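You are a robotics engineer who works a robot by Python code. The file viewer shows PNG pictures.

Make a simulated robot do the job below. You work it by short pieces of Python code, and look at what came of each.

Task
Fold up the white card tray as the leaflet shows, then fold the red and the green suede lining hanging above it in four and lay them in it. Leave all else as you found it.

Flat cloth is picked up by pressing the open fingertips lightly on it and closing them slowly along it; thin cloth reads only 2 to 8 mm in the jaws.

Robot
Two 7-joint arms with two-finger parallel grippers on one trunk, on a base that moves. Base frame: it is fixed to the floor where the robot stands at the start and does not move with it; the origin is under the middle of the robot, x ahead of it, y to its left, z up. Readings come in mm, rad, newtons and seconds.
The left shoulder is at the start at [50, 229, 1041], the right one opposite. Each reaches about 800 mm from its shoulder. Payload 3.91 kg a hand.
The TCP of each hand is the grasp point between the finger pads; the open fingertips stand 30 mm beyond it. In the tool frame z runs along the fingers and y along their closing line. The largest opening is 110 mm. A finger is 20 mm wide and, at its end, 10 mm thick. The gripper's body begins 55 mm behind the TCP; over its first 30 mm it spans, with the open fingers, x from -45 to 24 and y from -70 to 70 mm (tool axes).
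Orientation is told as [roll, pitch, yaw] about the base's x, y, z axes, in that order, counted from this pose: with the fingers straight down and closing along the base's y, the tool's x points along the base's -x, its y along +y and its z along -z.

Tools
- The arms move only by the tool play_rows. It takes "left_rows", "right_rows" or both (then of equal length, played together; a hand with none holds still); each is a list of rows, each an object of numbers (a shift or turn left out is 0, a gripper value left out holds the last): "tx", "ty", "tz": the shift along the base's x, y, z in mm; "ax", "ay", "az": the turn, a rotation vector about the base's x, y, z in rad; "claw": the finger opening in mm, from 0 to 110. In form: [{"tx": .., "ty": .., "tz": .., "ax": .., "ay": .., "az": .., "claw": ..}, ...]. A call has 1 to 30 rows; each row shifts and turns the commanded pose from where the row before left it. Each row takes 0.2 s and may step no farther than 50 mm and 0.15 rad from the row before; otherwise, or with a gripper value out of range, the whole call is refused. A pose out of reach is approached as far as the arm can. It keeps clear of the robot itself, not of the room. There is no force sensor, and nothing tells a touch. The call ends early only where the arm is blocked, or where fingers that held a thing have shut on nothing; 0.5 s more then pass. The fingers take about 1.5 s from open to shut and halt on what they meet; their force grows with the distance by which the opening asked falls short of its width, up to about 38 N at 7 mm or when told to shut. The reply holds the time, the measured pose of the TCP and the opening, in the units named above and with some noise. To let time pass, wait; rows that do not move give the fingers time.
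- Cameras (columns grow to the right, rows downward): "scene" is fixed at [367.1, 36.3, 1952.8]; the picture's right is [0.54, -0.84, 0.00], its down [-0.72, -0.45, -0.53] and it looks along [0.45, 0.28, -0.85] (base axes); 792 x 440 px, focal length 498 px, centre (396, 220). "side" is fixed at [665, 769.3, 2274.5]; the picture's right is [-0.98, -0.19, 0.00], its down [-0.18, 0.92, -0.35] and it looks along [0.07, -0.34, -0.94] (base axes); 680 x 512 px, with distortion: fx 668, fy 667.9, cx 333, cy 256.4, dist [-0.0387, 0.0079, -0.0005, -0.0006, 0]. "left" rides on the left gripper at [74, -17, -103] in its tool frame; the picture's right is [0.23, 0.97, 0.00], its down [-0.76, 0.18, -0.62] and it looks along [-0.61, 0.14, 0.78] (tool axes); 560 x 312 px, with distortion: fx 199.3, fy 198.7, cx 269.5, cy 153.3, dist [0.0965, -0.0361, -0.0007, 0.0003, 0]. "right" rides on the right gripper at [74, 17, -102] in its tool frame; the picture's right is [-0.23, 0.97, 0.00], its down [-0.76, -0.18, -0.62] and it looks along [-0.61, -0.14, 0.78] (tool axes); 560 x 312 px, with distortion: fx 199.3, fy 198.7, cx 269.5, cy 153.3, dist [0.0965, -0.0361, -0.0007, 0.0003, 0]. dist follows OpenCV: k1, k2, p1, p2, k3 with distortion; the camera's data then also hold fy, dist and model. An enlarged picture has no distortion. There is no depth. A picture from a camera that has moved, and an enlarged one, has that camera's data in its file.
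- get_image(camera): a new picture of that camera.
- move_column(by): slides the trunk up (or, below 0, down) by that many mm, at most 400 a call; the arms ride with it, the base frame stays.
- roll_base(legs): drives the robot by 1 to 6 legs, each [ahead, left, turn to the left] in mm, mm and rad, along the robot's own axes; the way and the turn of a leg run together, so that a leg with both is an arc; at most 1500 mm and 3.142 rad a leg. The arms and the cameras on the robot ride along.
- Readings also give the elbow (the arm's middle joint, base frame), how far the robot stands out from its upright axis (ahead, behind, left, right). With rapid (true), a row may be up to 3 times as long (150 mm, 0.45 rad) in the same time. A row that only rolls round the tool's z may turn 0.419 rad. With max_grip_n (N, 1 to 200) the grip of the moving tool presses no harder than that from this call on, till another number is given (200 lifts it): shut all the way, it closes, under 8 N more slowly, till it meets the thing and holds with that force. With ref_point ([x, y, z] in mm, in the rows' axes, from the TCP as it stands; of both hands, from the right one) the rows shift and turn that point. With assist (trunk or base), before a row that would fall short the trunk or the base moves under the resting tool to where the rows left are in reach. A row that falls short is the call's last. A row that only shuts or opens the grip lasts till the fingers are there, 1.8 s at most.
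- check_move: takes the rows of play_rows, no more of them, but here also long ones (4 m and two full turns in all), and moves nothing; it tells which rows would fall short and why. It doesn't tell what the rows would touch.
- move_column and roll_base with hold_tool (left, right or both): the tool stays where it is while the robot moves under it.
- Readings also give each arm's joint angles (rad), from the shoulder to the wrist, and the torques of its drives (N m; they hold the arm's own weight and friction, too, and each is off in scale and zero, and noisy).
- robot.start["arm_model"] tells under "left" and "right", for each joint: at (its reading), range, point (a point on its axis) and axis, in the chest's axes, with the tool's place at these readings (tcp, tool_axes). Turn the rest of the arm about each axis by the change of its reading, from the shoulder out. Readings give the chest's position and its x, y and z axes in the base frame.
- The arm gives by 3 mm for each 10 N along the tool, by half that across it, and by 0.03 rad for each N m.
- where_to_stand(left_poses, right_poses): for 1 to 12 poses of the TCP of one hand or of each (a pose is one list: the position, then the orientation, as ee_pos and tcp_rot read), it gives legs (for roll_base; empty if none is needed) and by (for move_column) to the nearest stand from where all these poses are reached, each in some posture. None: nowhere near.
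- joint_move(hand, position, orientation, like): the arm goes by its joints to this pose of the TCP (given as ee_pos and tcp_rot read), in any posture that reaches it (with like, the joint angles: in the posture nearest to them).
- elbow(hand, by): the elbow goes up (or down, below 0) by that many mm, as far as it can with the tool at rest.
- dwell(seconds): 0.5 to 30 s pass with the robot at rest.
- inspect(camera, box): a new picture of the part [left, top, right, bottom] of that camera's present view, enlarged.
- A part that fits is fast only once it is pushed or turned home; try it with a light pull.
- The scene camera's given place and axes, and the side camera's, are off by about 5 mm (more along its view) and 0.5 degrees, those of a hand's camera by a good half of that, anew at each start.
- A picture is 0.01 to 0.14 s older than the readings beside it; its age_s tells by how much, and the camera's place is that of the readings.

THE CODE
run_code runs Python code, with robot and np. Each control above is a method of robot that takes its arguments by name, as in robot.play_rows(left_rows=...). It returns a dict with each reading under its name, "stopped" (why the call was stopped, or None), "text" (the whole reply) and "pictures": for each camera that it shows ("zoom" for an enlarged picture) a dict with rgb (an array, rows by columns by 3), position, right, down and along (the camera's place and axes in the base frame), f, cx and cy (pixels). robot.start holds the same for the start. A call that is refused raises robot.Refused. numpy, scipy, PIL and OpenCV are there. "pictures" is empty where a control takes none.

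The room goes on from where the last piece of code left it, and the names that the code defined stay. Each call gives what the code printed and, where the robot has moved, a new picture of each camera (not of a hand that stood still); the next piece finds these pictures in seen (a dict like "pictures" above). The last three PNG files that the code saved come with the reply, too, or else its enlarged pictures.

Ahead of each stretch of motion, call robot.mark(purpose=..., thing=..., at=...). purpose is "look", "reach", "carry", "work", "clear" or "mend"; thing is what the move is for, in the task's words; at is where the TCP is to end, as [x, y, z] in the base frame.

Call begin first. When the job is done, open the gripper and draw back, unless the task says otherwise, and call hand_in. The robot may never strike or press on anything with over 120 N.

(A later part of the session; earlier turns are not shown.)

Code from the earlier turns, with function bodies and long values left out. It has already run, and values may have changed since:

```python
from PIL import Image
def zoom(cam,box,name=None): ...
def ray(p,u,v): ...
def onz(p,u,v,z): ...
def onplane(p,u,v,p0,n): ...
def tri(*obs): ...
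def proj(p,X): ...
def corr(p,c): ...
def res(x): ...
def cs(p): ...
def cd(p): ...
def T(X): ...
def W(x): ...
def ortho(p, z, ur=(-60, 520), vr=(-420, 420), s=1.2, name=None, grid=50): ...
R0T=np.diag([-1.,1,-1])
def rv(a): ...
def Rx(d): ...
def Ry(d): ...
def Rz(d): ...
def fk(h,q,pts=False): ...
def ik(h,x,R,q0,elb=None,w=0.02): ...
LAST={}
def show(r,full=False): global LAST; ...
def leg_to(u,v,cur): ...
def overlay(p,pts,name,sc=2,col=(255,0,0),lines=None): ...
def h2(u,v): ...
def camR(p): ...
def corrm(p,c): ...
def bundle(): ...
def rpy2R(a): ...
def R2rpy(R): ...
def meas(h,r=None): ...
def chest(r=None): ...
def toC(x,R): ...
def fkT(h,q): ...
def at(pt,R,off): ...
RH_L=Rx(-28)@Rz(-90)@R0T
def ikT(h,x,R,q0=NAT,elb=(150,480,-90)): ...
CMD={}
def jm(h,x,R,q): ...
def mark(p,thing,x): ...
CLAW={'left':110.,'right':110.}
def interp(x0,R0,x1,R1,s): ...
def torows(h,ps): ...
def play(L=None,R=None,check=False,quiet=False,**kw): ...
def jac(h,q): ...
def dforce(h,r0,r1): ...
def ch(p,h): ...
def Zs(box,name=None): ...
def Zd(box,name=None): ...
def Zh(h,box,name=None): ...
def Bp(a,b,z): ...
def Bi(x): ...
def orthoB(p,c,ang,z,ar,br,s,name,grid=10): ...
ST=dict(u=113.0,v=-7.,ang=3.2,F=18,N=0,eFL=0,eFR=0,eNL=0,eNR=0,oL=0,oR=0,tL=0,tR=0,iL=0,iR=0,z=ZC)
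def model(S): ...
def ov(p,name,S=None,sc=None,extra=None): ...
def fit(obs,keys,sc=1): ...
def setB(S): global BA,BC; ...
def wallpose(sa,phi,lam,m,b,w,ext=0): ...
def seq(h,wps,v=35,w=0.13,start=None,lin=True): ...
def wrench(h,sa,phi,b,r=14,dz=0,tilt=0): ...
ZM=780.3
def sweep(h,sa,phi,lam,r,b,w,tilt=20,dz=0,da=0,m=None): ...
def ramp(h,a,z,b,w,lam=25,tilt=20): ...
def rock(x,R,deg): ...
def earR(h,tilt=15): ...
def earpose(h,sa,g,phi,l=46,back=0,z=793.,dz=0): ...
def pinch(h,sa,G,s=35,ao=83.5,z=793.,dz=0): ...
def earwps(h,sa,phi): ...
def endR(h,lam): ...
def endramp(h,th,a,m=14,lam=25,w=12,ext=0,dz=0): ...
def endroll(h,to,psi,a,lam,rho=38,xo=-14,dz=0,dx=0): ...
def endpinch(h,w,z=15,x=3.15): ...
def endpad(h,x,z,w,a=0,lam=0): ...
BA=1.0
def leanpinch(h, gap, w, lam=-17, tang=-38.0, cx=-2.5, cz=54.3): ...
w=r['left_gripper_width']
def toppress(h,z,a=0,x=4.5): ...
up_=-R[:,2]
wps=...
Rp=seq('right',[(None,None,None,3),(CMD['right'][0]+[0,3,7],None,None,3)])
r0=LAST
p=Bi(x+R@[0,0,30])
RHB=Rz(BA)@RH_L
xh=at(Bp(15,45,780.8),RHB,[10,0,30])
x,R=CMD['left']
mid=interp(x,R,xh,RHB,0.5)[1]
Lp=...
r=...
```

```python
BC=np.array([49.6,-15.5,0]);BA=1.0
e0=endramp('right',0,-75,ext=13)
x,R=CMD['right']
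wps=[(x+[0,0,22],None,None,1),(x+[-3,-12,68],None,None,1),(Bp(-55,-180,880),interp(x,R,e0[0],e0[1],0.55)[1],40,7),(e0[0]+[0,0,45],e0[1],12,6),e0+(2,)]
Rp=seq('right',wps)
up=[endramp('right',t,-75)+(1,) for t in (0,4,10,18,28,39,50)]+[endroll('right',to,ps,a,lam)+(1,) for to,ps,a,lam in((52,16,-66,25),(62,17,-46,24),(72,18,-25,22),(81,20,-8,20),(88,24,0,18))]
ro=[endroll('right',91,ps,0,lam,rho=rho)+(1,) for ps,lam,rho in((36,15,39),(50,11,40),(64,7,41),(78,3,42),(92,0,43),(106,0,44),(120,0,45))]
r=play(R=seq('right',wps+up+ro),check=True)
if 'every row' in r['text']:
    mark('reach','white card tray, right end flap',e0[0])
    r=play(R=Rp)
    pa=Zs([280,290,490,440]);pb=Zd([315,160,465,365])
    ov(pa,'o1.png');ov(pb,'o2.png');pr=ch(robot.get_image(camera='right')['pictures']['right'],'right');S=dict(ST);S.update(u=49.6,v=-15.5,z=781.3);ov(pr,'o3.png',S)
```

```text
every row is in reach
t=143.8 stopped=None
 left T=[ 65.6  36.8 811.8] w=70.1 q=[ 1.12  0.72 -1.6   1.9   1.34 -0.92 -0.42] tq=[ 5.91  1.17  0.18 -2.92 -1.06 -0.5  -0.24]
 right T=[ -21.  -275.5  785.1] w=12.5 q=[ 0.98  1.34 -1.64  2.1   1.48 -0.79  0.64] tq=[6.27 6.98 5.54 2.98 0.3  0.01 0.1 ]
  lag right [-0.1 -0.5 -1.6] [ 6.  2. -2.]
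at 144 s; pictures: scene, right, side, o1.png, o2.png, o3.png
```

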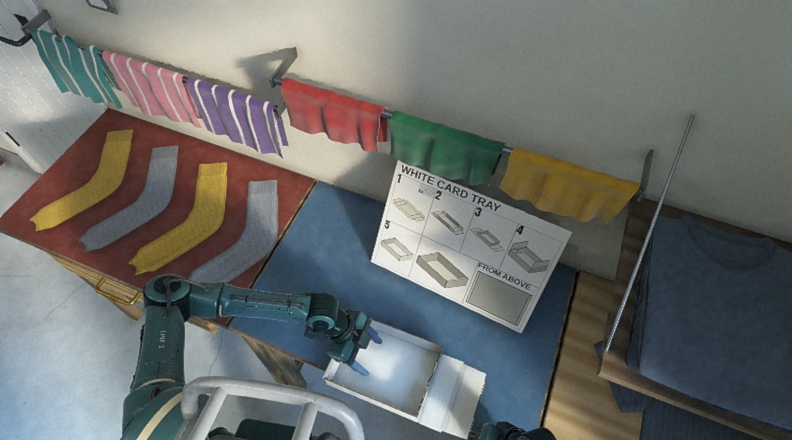

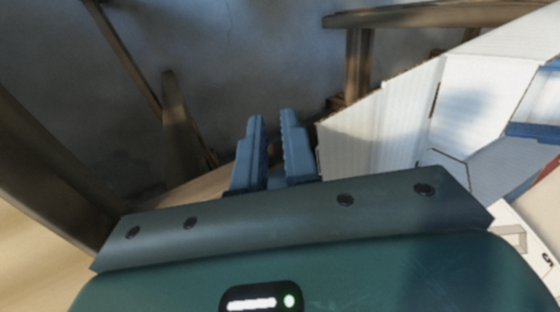

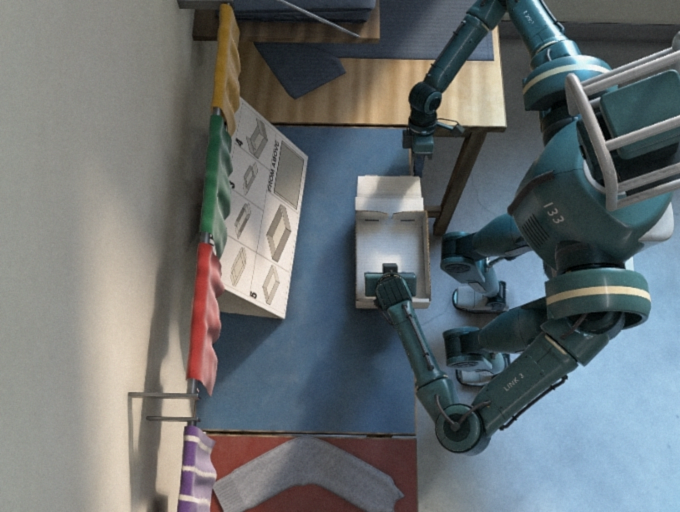

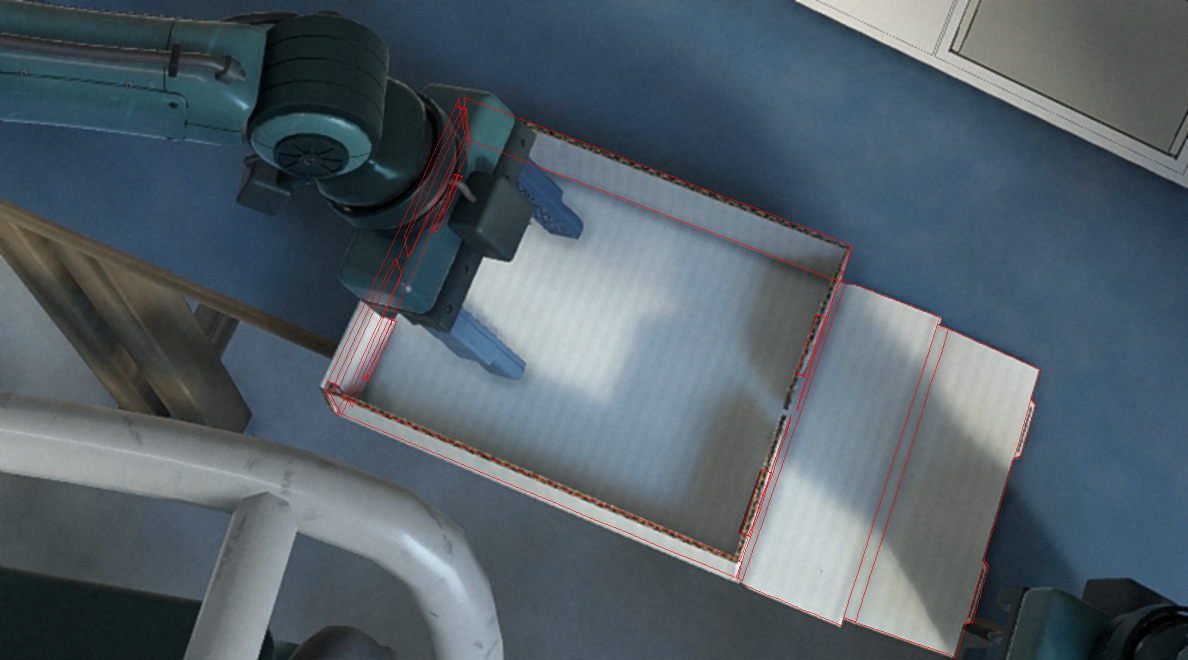

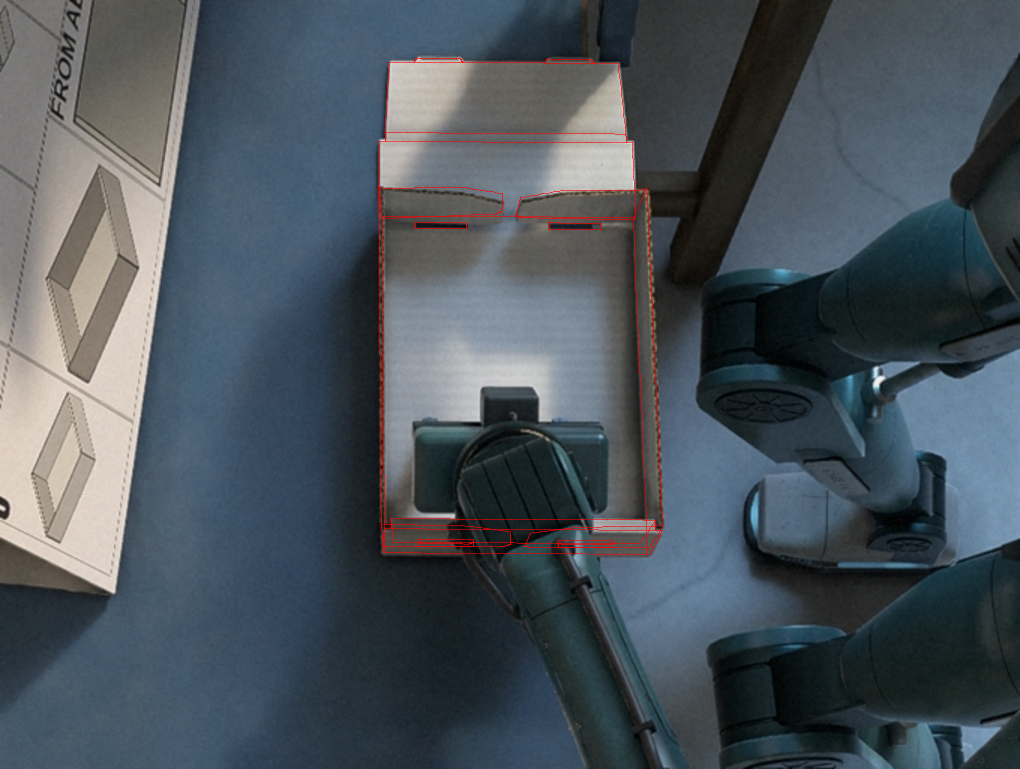

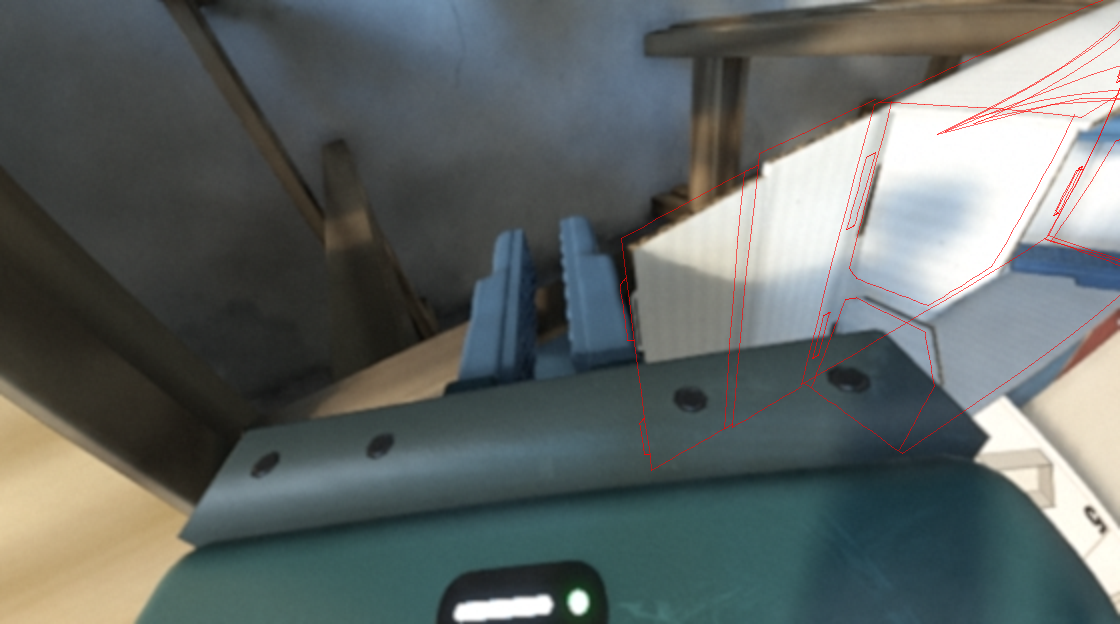

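```python
SF=dict(ST)
ST.update(z=781.3)
fit([(pr,2,'iRN',633,247),(pr,2,'oRN',763,165),(pr,2,'sRN',870,198)],['u','v','z'])
BC=np.array([ST['u'],ST['v'],0]);ST.update(SF)
up=[endramp('right',t,-75)+(1,) for t in (0,4,10,18,28,39,50)]+[endroll('right',to,ps,a,lam)+(1,) for to,ps,a,lam in((52,16,-66,25),(62,17,-46,24),(72,18,-25,22),(81,20,-8,20),(88,24,0,18))]
assert abs(BC[0]-50)<5 and abs(BC[1]+15)<6
mark('work','white card tray, right end wall',up[-1][0])
r=play(R=seq('right',up))
ST.update(oR=88,tR=13,iR=13)
pa=Zs([280,290,490,440]);pb=Zd([315,160,465,365])
ov(pa,'o1.png');ov(pb,'o2.png');pr=ch(robot.get_image(camera='right')['pictures']['right'],'right');S=dict(ST);S.update(u=BC[0],v=BC[1],z=780.3);ov(pr,'o3.png',S)
```

```text
{'u': 53.4, 'v': -13.1, 'z': 783.0} rms 1.45
t=146.7 stopped=None
 left T=[ 65.8  36.8 811.8] w=70.1 q=[ 1.12  0.72 -1.6   1.9   1.34 -0.92 -0.42] tq=[ 6.22  1.28  0.1  -2.36 -0.95 -0.53 -0.21]
 right T=[  54.8 -140.7  900.6] w=19.0 q=[ 1.34  0.86 -1.55  2.08  1.48 -1.22  1.19] tq=[ 9.86  1.21  7.64  0.03 -0.09  0.83  0.13]
  lag right [-0.8 -0.3 -0.3] [-1.  5. -2.]
at 147 s; pictures: scene, right, side, o1.png, o2.png, o3.png
```

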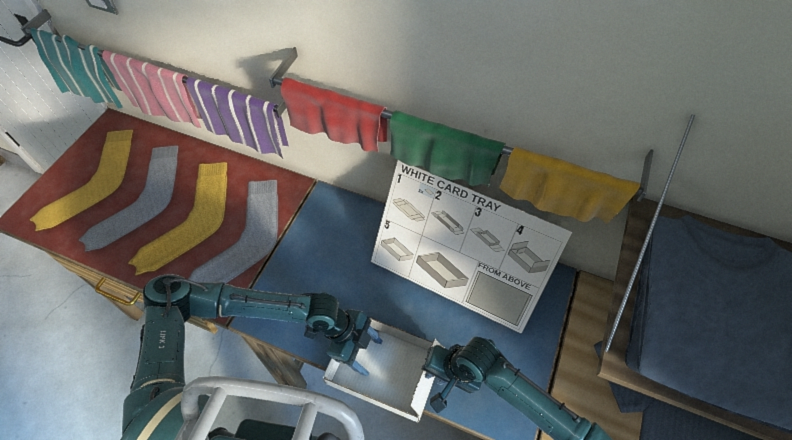

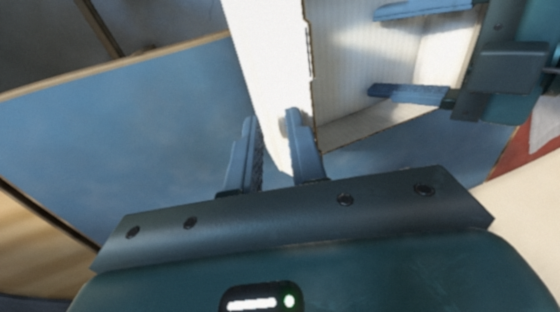

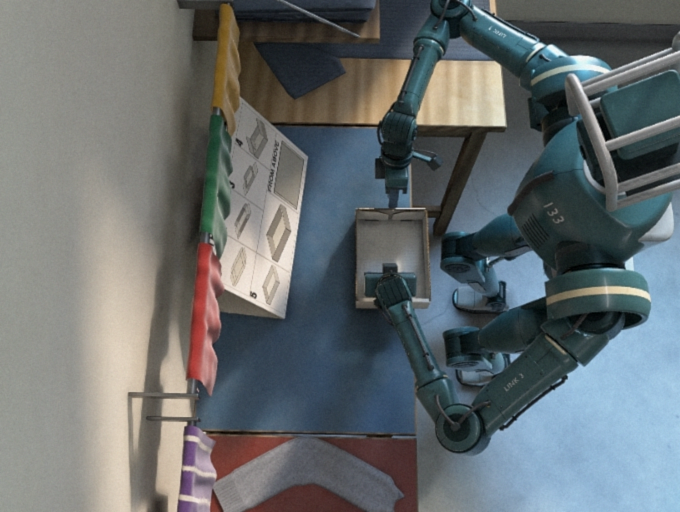

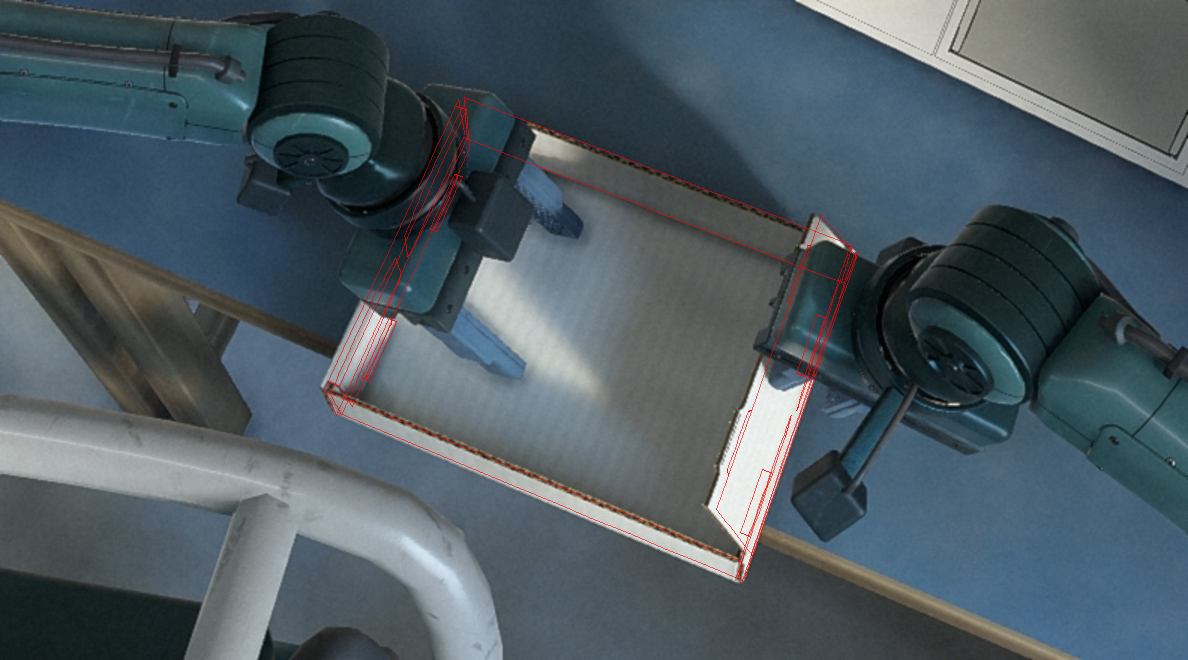

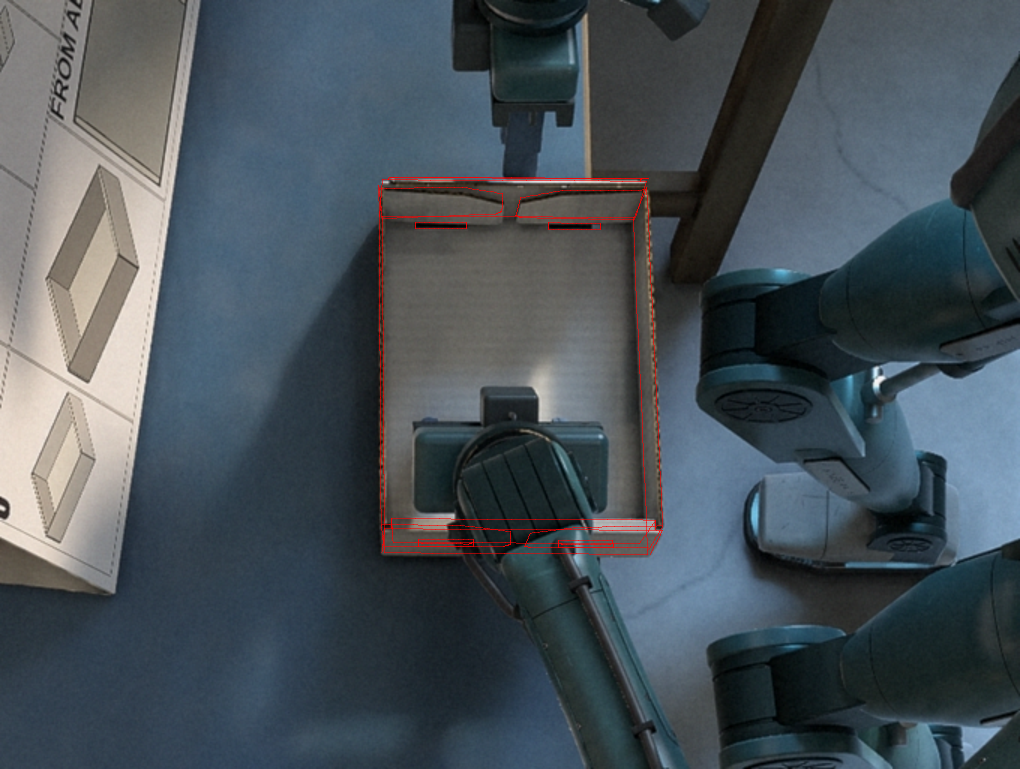

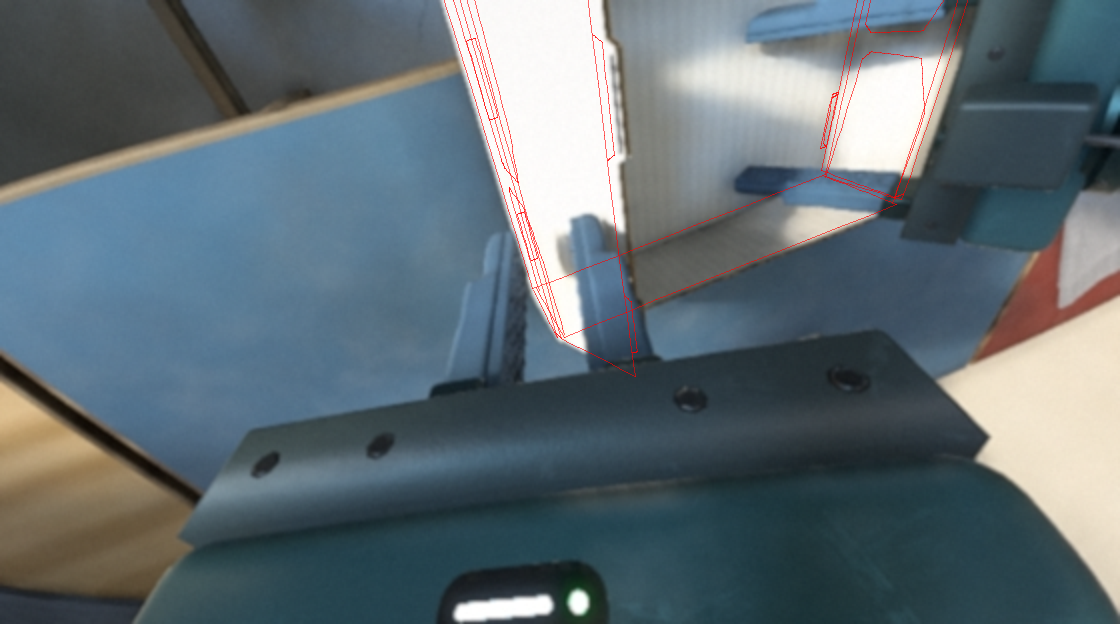

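```python
BC=np.array([52.5,-13.6,0])
ro=[endroll('right',91,ps,0,lam,rho=rho)+(1,) for ps,lam,rho in((36,15,39),(50,11,40),(64,7,41),(78,3,42),(92,0,43),(106,0,44))]
for ps,lam,rho,w in((120,-4,45.5,57),(133,-8,46.5,54),(145,-12,47.5,50),(155,-16,48.5,46)):
    x,R,w0=endroll('right',90,ps,0,lam,rho=rho);pad=x+R@[0,w0/2,30]
    ro.append((at(pad,R,[0,w/2,30]),R,w,1))
ro+=[endpad('right',22.5,7.5,42,lam=-17)+(1,)]
for x,R,c,_ in ro:
    p=Bi(x+R@[0,c/2,30]);print(round(113+p[1],1),round(p[2]-ZM,1),round(c))
r=play(R=seq('right',ro+[leanpinch('right',23,15)+(1,)]),check=True)
if 'every row' in r['text']:
    mark('work','white card tray, right inner wall',ro[-1][0])
    r=play(R=seq('right',ro))
    x,R=meas('right');w=r['right_gripper_width'];p=Bi(x+R@[0,w/2,30]);print('pad x,z',113+p[1],p[2]-ZM)
    ST.update(oR=88,tR=90,iR=70)
    pa=Zs([370,320,470,430]);ov(pa,'o1.png')
    z1=Zh('left',[190,110,330,190],'z1.png')
```

```text
18.1 91.6 33
27.6 85.9 42
35.4 77.8 50
40.8 67.7 55
43.6 56.8 58
43.9 46.7 58
41.6 37.0 57
37.7 27.7 54
32.2 19.9 50
26.4 14.1 46
22.5 7.5 42
every row is in reach
t=149.1 stopped=None
 left T=[ 65.9  36.8 811.8] w=70.1 q=[ 1.12  0.72 -1.6   1.9   1.34 -0.92 -0.42] tq=[ 5.81  1.32  0.   -2.76 -1.05 -0.61 -0.26]
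 right T=[  53.7 -114.6  823.3] w=42.2 q=[ 1.36  0.37 -1.81  1.82  1.28 -1.6   1.5 ] tq=[ 9.25  2.65  4.28 -0.13 -0.32 -1.06  0.02]
  lag right [-0.6  0.8  0.7] [ 7.  0. -5.]
pad x,z 23.671609383215696 8.21909178490705
at 149 s; pictures: scene, right, side, o1.png, z1.png
```

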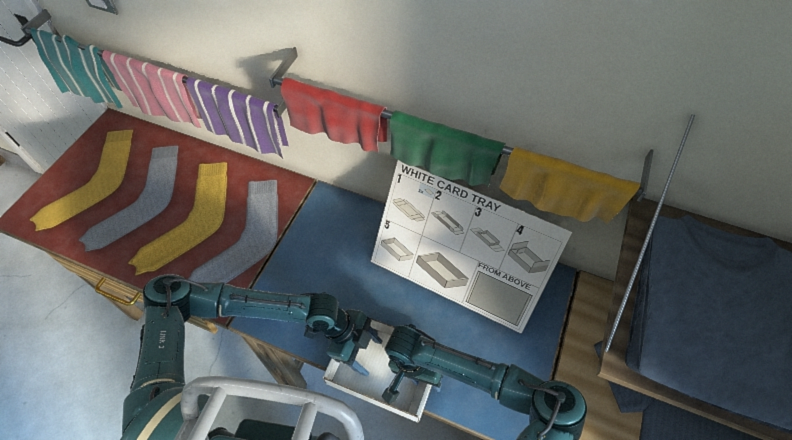

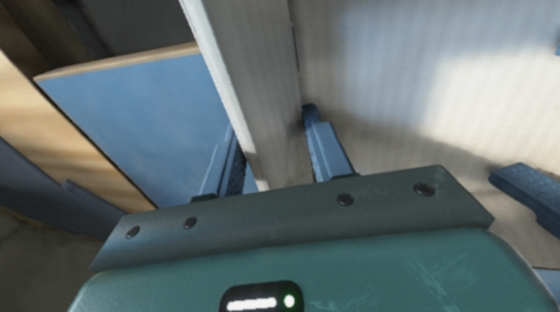

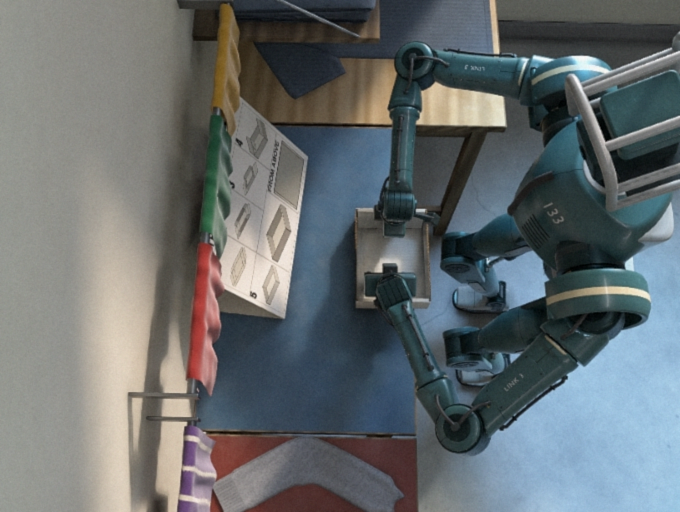

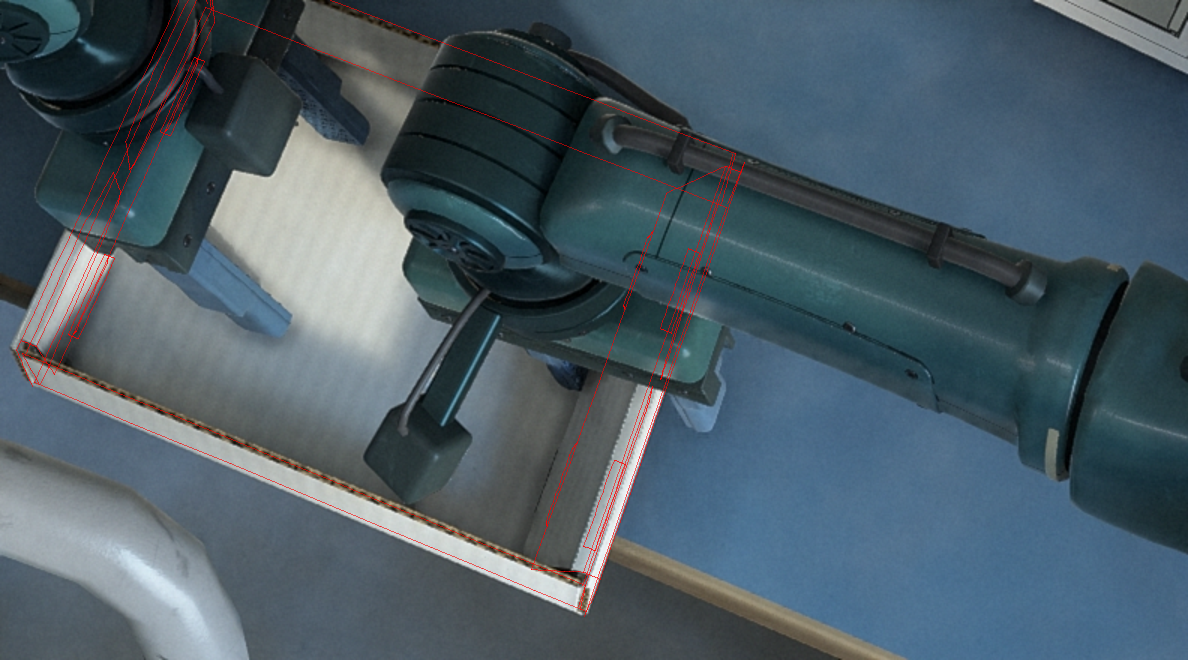

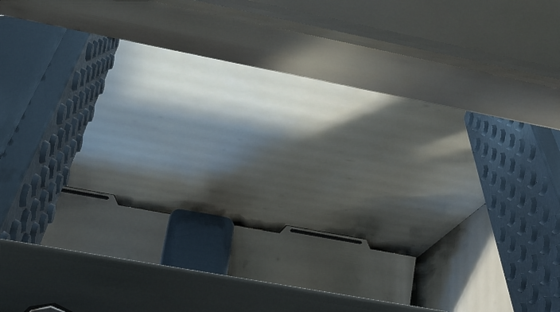

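```python
wps=[leanpinch('right',37,36)+(1,),leanpinch('right',33,27)+(1,),leanpinch('right',28,21)+(2,),leanpinch('right',23,15)+(2,),(None,None,None,2)]
e=wps[-2][0];wps+=[(e+[0,0,-6],None,None,2)]
mark('work','white card tray, right inner wall',e)
r=play(R=seq('right',wps,lin=False))
x,R=meas('right');w=r['right_gripper_width'];p=Bi(x+R@[0,w/2,30]);print('pad x,z',113+p[1],p[2]-ZM)
z1=Zh('left',[190,110,330,190],'z1.png');z2=Zh('right',[220,0,340,100],'z2.png')
```

```text
t=151.4 stopped=None
 left T=[ 65.9  36.8 811.8] w=70.1 q=[ 1.12  0.72 -1.6   1.89  1.34 -0.92 -0.43] tq=[ 5.47  0.48 -0.04 -1.69 -0.6  -0.56 -0.25]
 right T=[  53.8 -123.5  825.7] w=19.0 q=[ 1.36  0.4  -1.81  1.83  1.27 -1.6   1.49] tq=[ 3.96 -2.83  2.89 -1.52 -0.74  3.03  0.02]
  lag right [-0.6 -3.1  8.1] [ 11.  -2. -10.]
pad x,z 3.7375233332074203 13.938551224348885
at 151 s; pictures: scene, right, side, z1.png, z2.png
```

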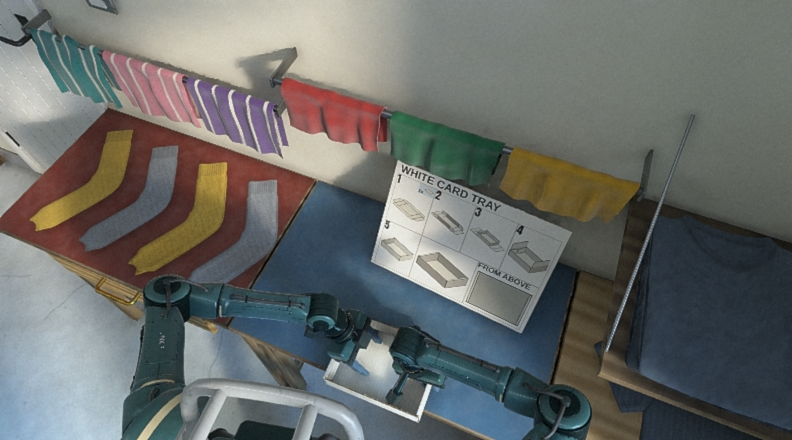

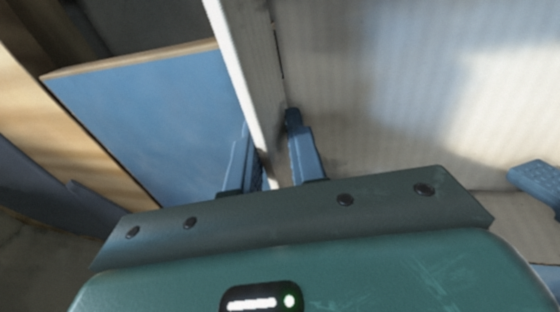

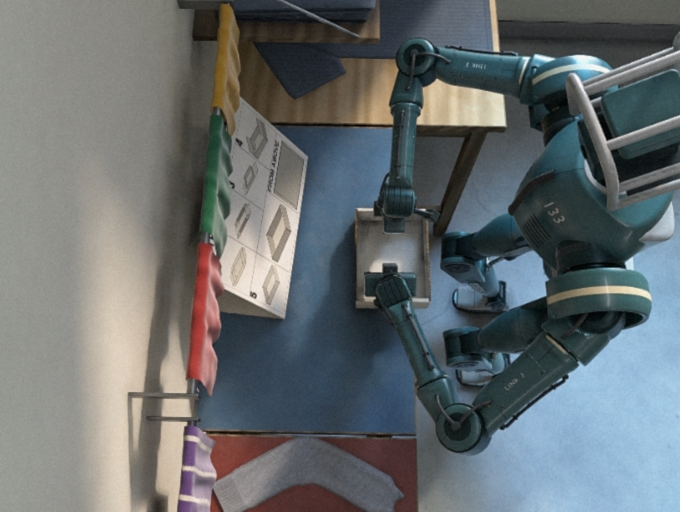

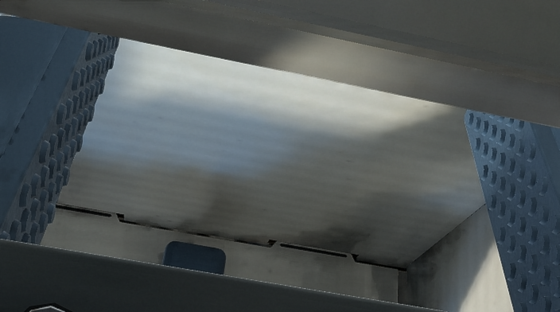

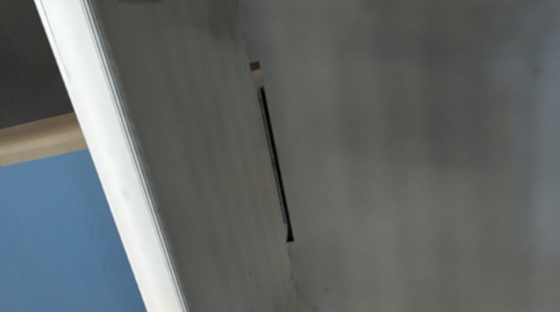

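```python
BC=np.array([52.0,-17.3,0])
x,R=CMD['right'];x=x+[0,-3,8];up_=-R[:,2]
wps=[(x,None,30,1),(x+6*up_,None,None,1),(x+50*up_,None,None,2),toppress('right',65)+(0,3),toppress('right',56)+(0,1),toppress('right',44)+(0,3),(None,None,None,2)]
Lp=seq('left',[(None,None,None,3),(CMD['left'][0]+[0,0,4],None,None,3)])
mark('work','white card tray, right inner wall',wps[-2][0])
r=play(Lp,seq('right',wps,lin=False))
x,R=meas('right');p=Bi(x+R@[0,0,30]);print('tip x,z',113+p[1],p[2]-ZM)
z1=Zh('left',[190,110,330,190],'z1.png');z2=Zh('right',[200,0,360,140],'z2.png')
```

```text
t=154.1 stopped=None
 left T=[ 66.   36.7 811.9] w=70.1 q=[ 1.12  0.72 -1.6   1.89  1.34 -0.92 -0.42] tq=[ 7.94  1.36  1.4   0.23 -0.07 -0.53 -0.15]
 right T=[  53.4 -124.9  865.6] w=0.0 q=[ 1.37  0.62 -1.66  2.    1.33 -1.44  1.39] tq=[ 3.57  2.02 -1.53 -2.84 -0.83  0.25  0.09]
  lag left [0.9 0.2 4.9] [-1. -3. -0.]
  lag right [-0.5  0.9 11.3] [10. -2. -4.]
tip x,z 5.72221632283167 55.30155998448015
at 154 s; pictures: scene, right, side, z1.png, z2.png
```

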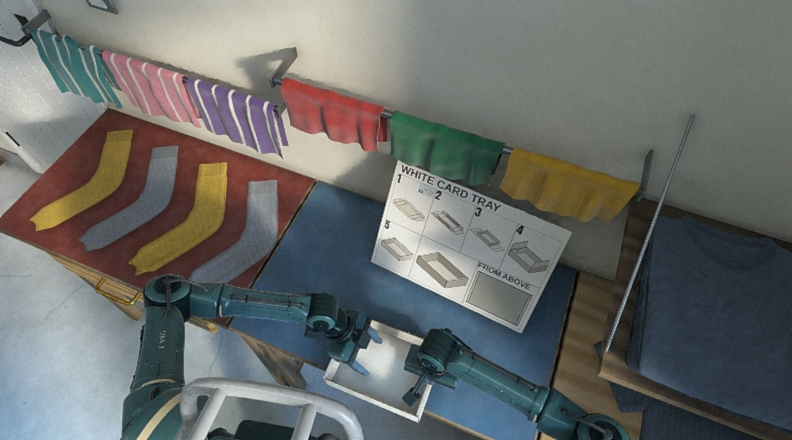

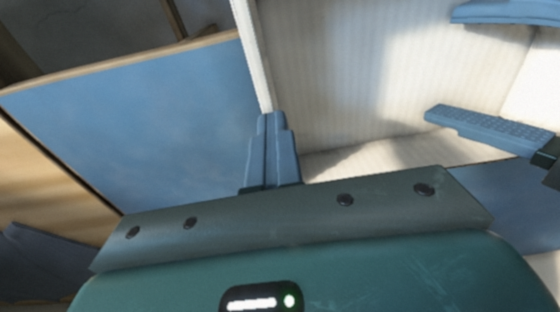

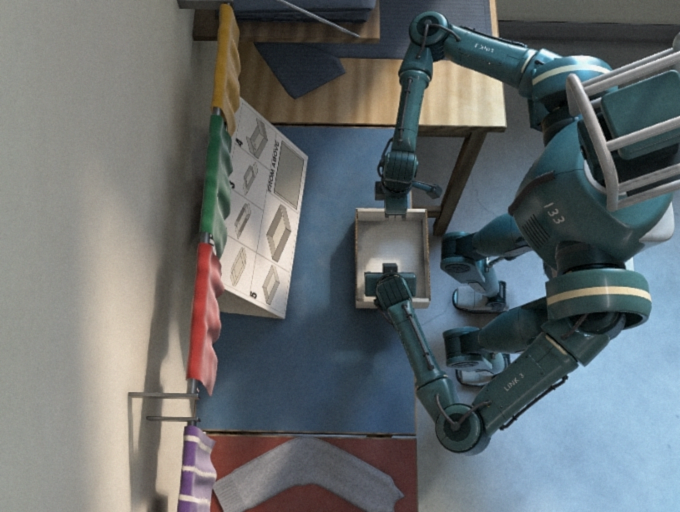

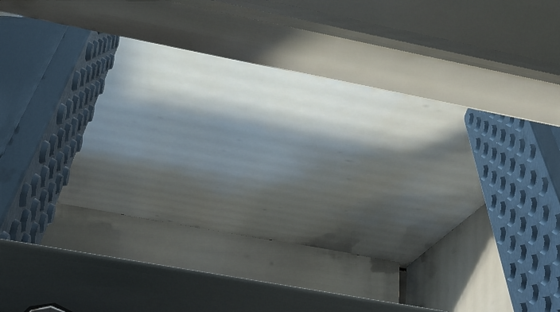

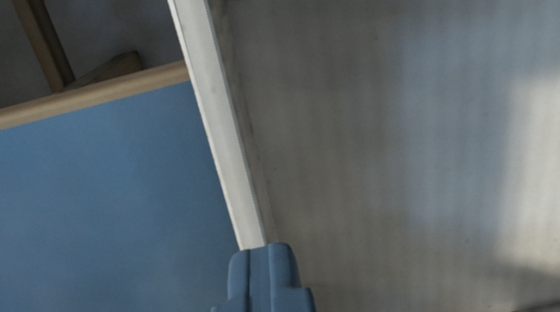

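```python
def chk(h,poses,verbose=True):
    ps=[(np.array(x,float),R,CLAW[h]) for x,R in poses]
    r=robot.check_move(**{h+'_rows':torows(h,ps)});return r['text']
def fwd(h,down,yaw=0):
    sg=1 if h=='left' else -1
    return Rz(yaw)@Ry(-(90-down))@Rz(-90*sg)@R0T
x,R=CMD['right']
for down in (45,30,15):
  for v in (-220,-140,-60):
    Rg=fwd('right',down);tip=np.array([-6,v,783.]);xg=at(tip,Rg,[0,0,30])
    print(down,v,chk('right',[(x+[0,-30,60],R),(xg+[30,0,100],fwd('right',60)),(xg,Rg),(xg-30*Rg[:,2],Rg)])[:200])
Zs([270,60,400,165],'z1.png');Zs([380,100,520,200],'z2.png');Zd([170,100,250,410],'z3.png')
```

```text
45 -220 right hand would fall short: row 2, 3, 4 (row 2: joint 4 at its end (1 is at the shoulder); short by 16.0 mm and 0.279 rad; the last pose is in reach with the trunk moved by 50.0 mm; with assist the r
45 -140 right hand would fall short: row 4 (row 4: the arm would meet the robot's body; short by 6.0 mm and 0.0 rad; no clear posture reaches the last pose from here; it does with the base -71.0 mm ahead and 
45 -60 right hand would fall short: row 4 (row 4: the arm would meet the robot's body; short by 6.0 mm and 0.0 rad; no clear posture reaches the last pose from here; it does with the base -71.0 mm ahead and 
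30 -220 right hand would fall short: row 2, 3, 4 (row 2: joint 4 at its end (1 is at the shoulder); short by 18.0 mm and 0.297 rad; no clear posture reaches the last pose from here; it does with the base 71.0
30 -140 right hand would fall short: row 3, 4 (row 3: the arm would meet the robot's body; short by 20.0 mm and 0.105 rad; no clear posture reaches the last pose from here; it does with the base 0.0 mm ahead 
30 -60 right hand would fall short: row 3, 4 (row 3: the arm would meet the robot's body; short by 20.0 mm and 0.105 rad; no clear posture reaches the last pose from here; it does with the base -71.0 mm ahea
15 -220 right hand would fall short: row 2, 3, 4 (row 2: joint 4 at its end (1 is at the shoulder); short by 19.0 mm and 0.297 rad; no clear posture reaches the last pose from here; it does with the base 71.0
15 -140 right hand would fall short: row 3, 4 (row 3: the arm would meet the robot's body; short by 42.0 mm and 0.314 rad; no clear posture reaches the last pose from here; it does with the base 0.0 mm ahead 
15 -60 right hand would fall short: row 3, 4 (row 3: the arm would meet the robot's body; short by 44.0 mm and 0.332 rad; no clear posture reaches the last pose from here; it does with the base -71.0 mm ahea
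at 154 s; pictures: scene, side, z1.png, z2.png, z3.png
```

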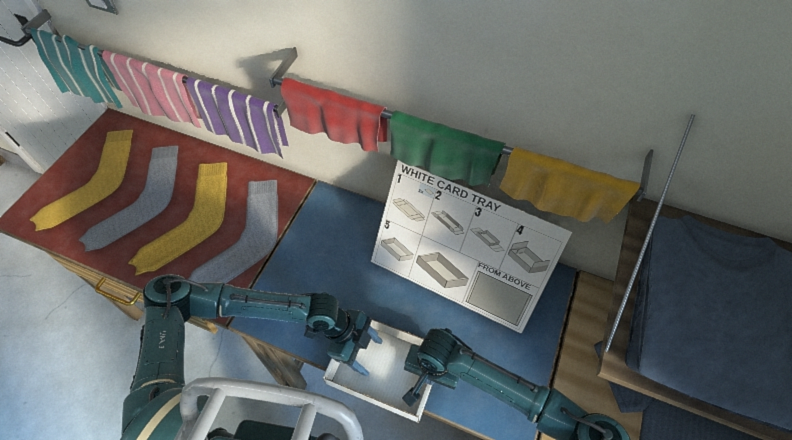

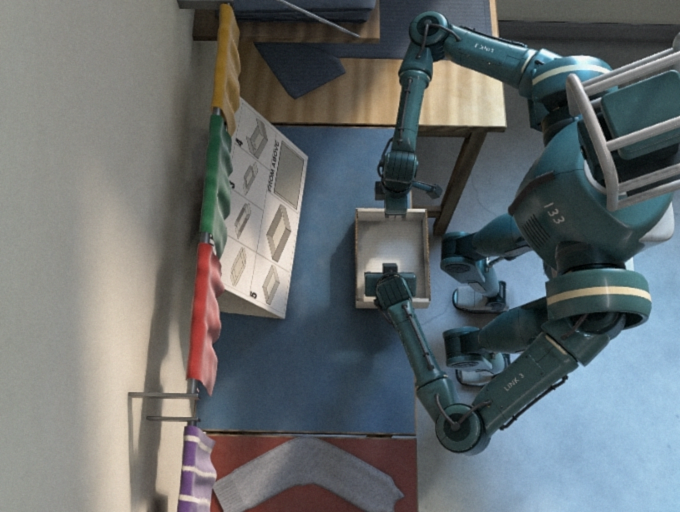

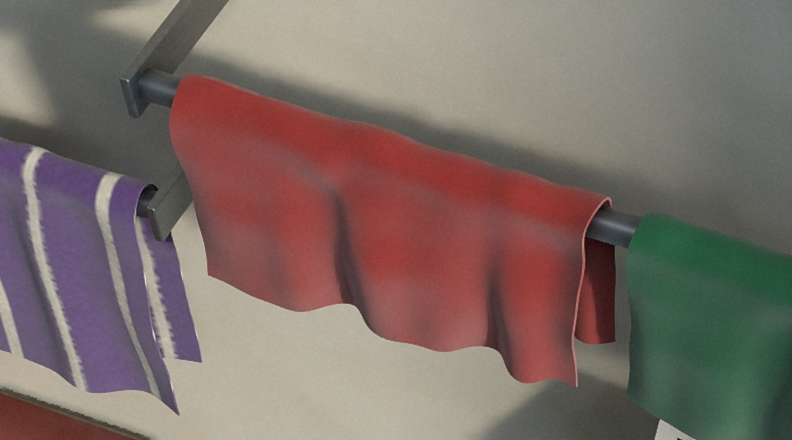

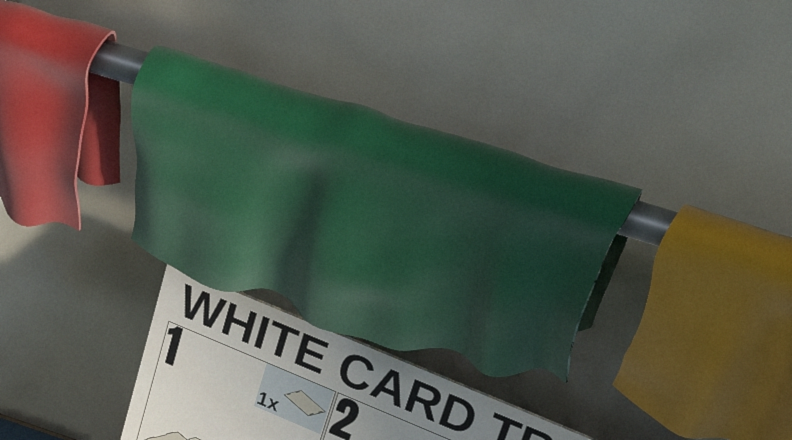

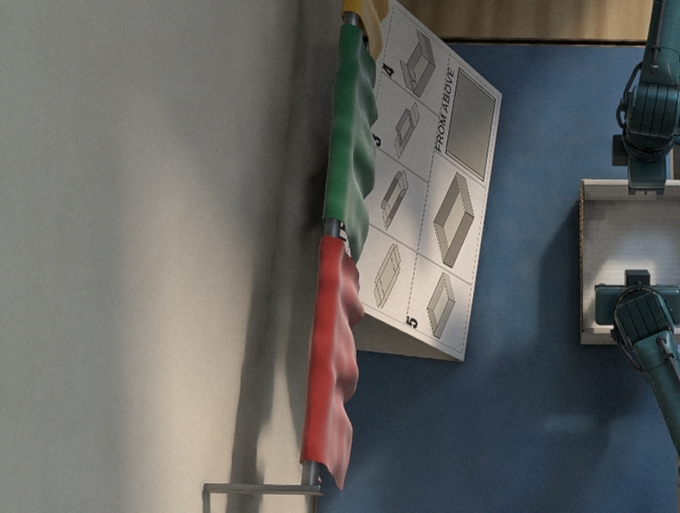

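```python
g=endpinch('right',24,z=22,x=3.5)
wps=[toppress('right',63,x=3.5)+(24,2),(None,None,None,1),g+(2,),(None,None,6,2)]
xl,Rl=CMD['left']
Lp=seq('left',[(None,None,None,5),(xl+[0,0,30],None,None,1),(xl+[0,25,100],None,None,2)])
n0=len(seq('right',wps,lin=False))
wps+=[(None,None,None,2)]
BC=np.array([120.,-107,0]);BA=0
e=endpinch('right',6,z=22,x=3.5)
wps+=[(g[0]+[5,-5,4],None,None,1),(e[0]+[-5,6,4],e[1],None,5),(e[0]+[0,0,-0.5],None,None,1),(None,None,26,2),(e[0]+[0,0,60],None,None,2)]
Rp=seq('right',wps,lin=False)
r=play(Lp,Rp,check=True)
if 'every row' in r['text']:
    mark('carry','white card tray',e[0])
    r=play(Lp,Rp)
    ST.update(u=120,v=-105,ang=0,oR=90,tR=90,iR=90,eFR=90,eNR=90,eFL=90,eNL=90,F=88,N=88,z=781.6)
    pa=Zs([350,300,500,420]);pb=Zd([310,150,430,290])
    Image.fromarray(pa['rgb']).save('z1.png');Image.fromarray(pb['rgb']).save('z2.png');ov(pb,'o2.png')
```

```text
every row is in reach
t=159.3 stopped=None
 left T=[ 66.1  62.3 906.6] w=70.3 q=[ 1.3   0.85 -1.51  2.05  1.53 -1.07 -0.4 ] tq=[12.67  1.34  5.9   0.8   0.32  0.21 -0.17]
 right T=[ 120.6 -217.1  890.5] w=25.9 q=[ 1.44  0.81 -1.64  1.84  1.45 -1.44  1.04] tq=[10.45  2.31  7.25  0.56  0.1  -0.17  0.06]
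  lag left [ 1.   0.8 -0.4] [2. 4. 1.]
  lag right [ 0.6 -0.6 -1.8] [ 0.  4. -2.]
at 159 s; pictures: scene, right, left, side, z1.png, z2.png, o2.png
```

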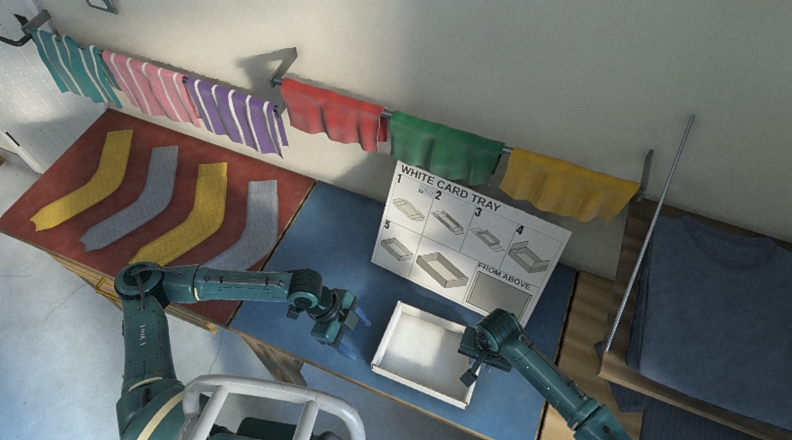

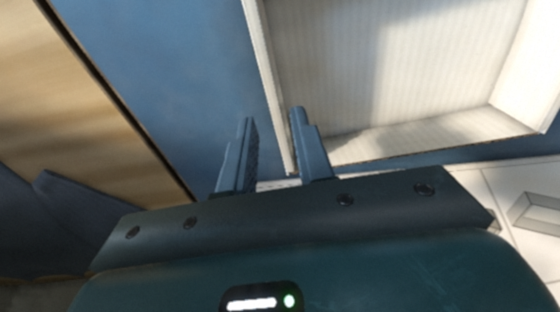

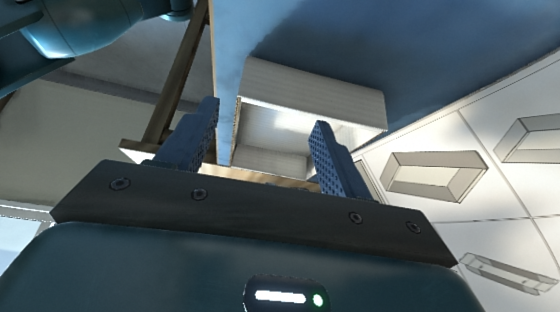

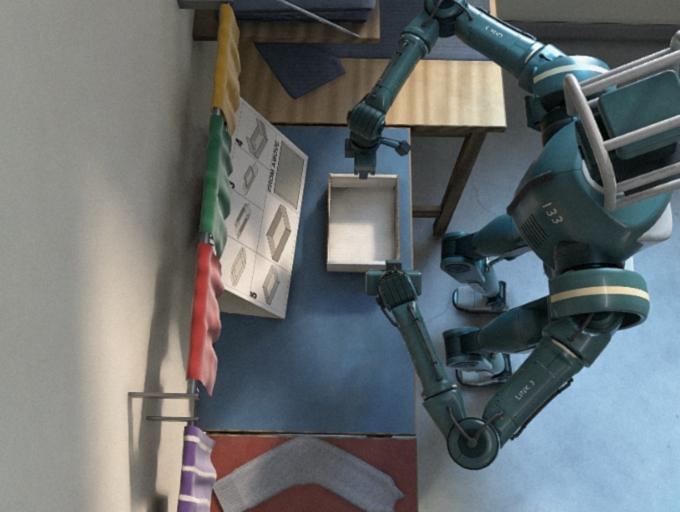

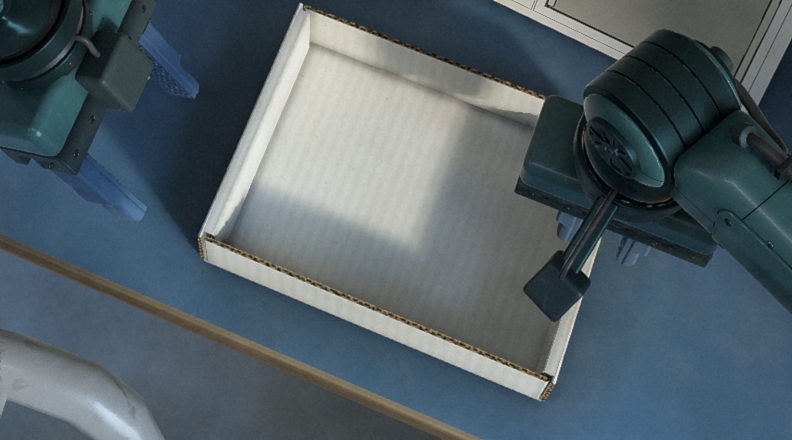

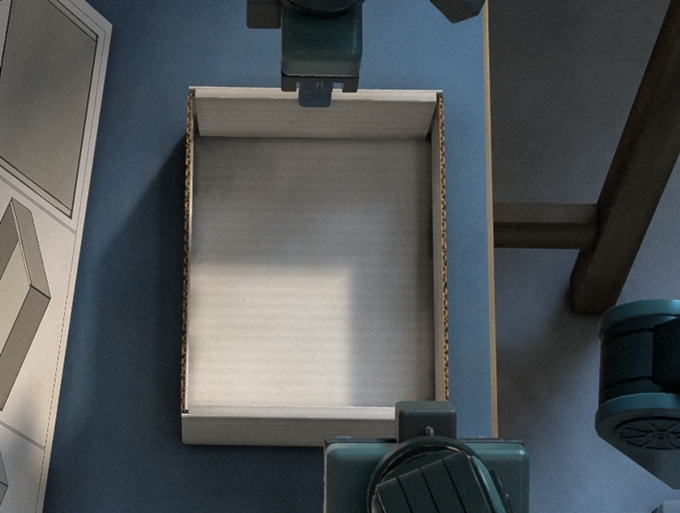

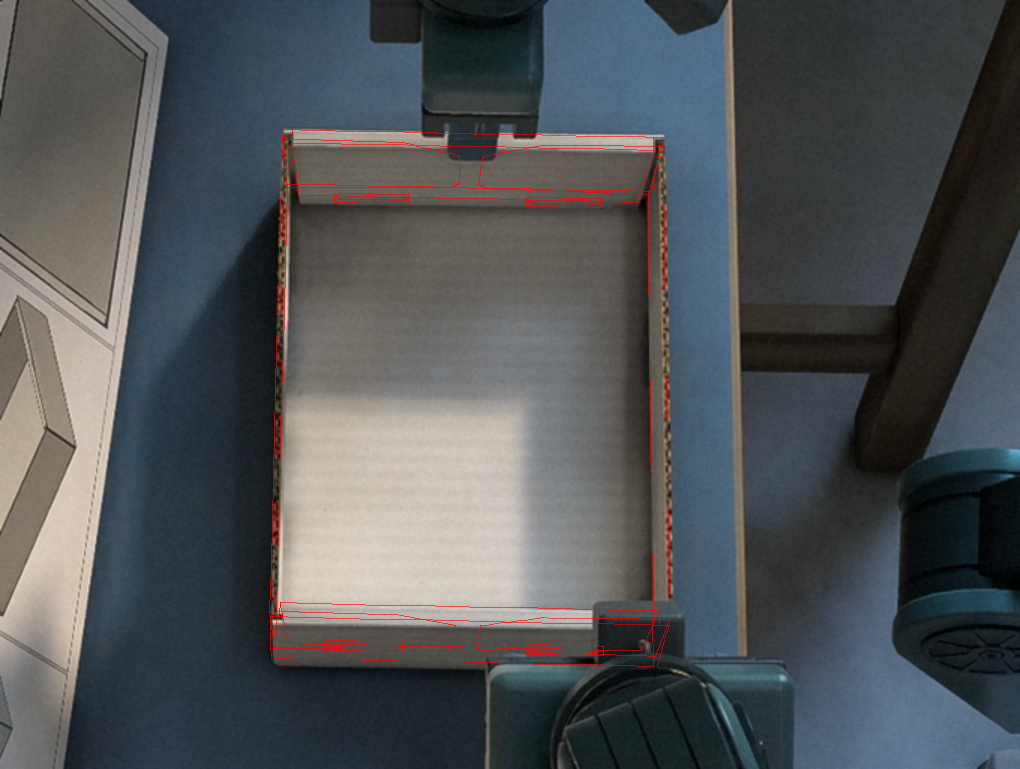

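```python
c1=Zs([270,65,400,165],'z1.png');c2=Zd([175,230,245,410],'z2.png');c3=Zd([185,100,255,260],'z3.png')
```

```text
at 159 s; pictures: z1.png, z2.png, z3.png
```

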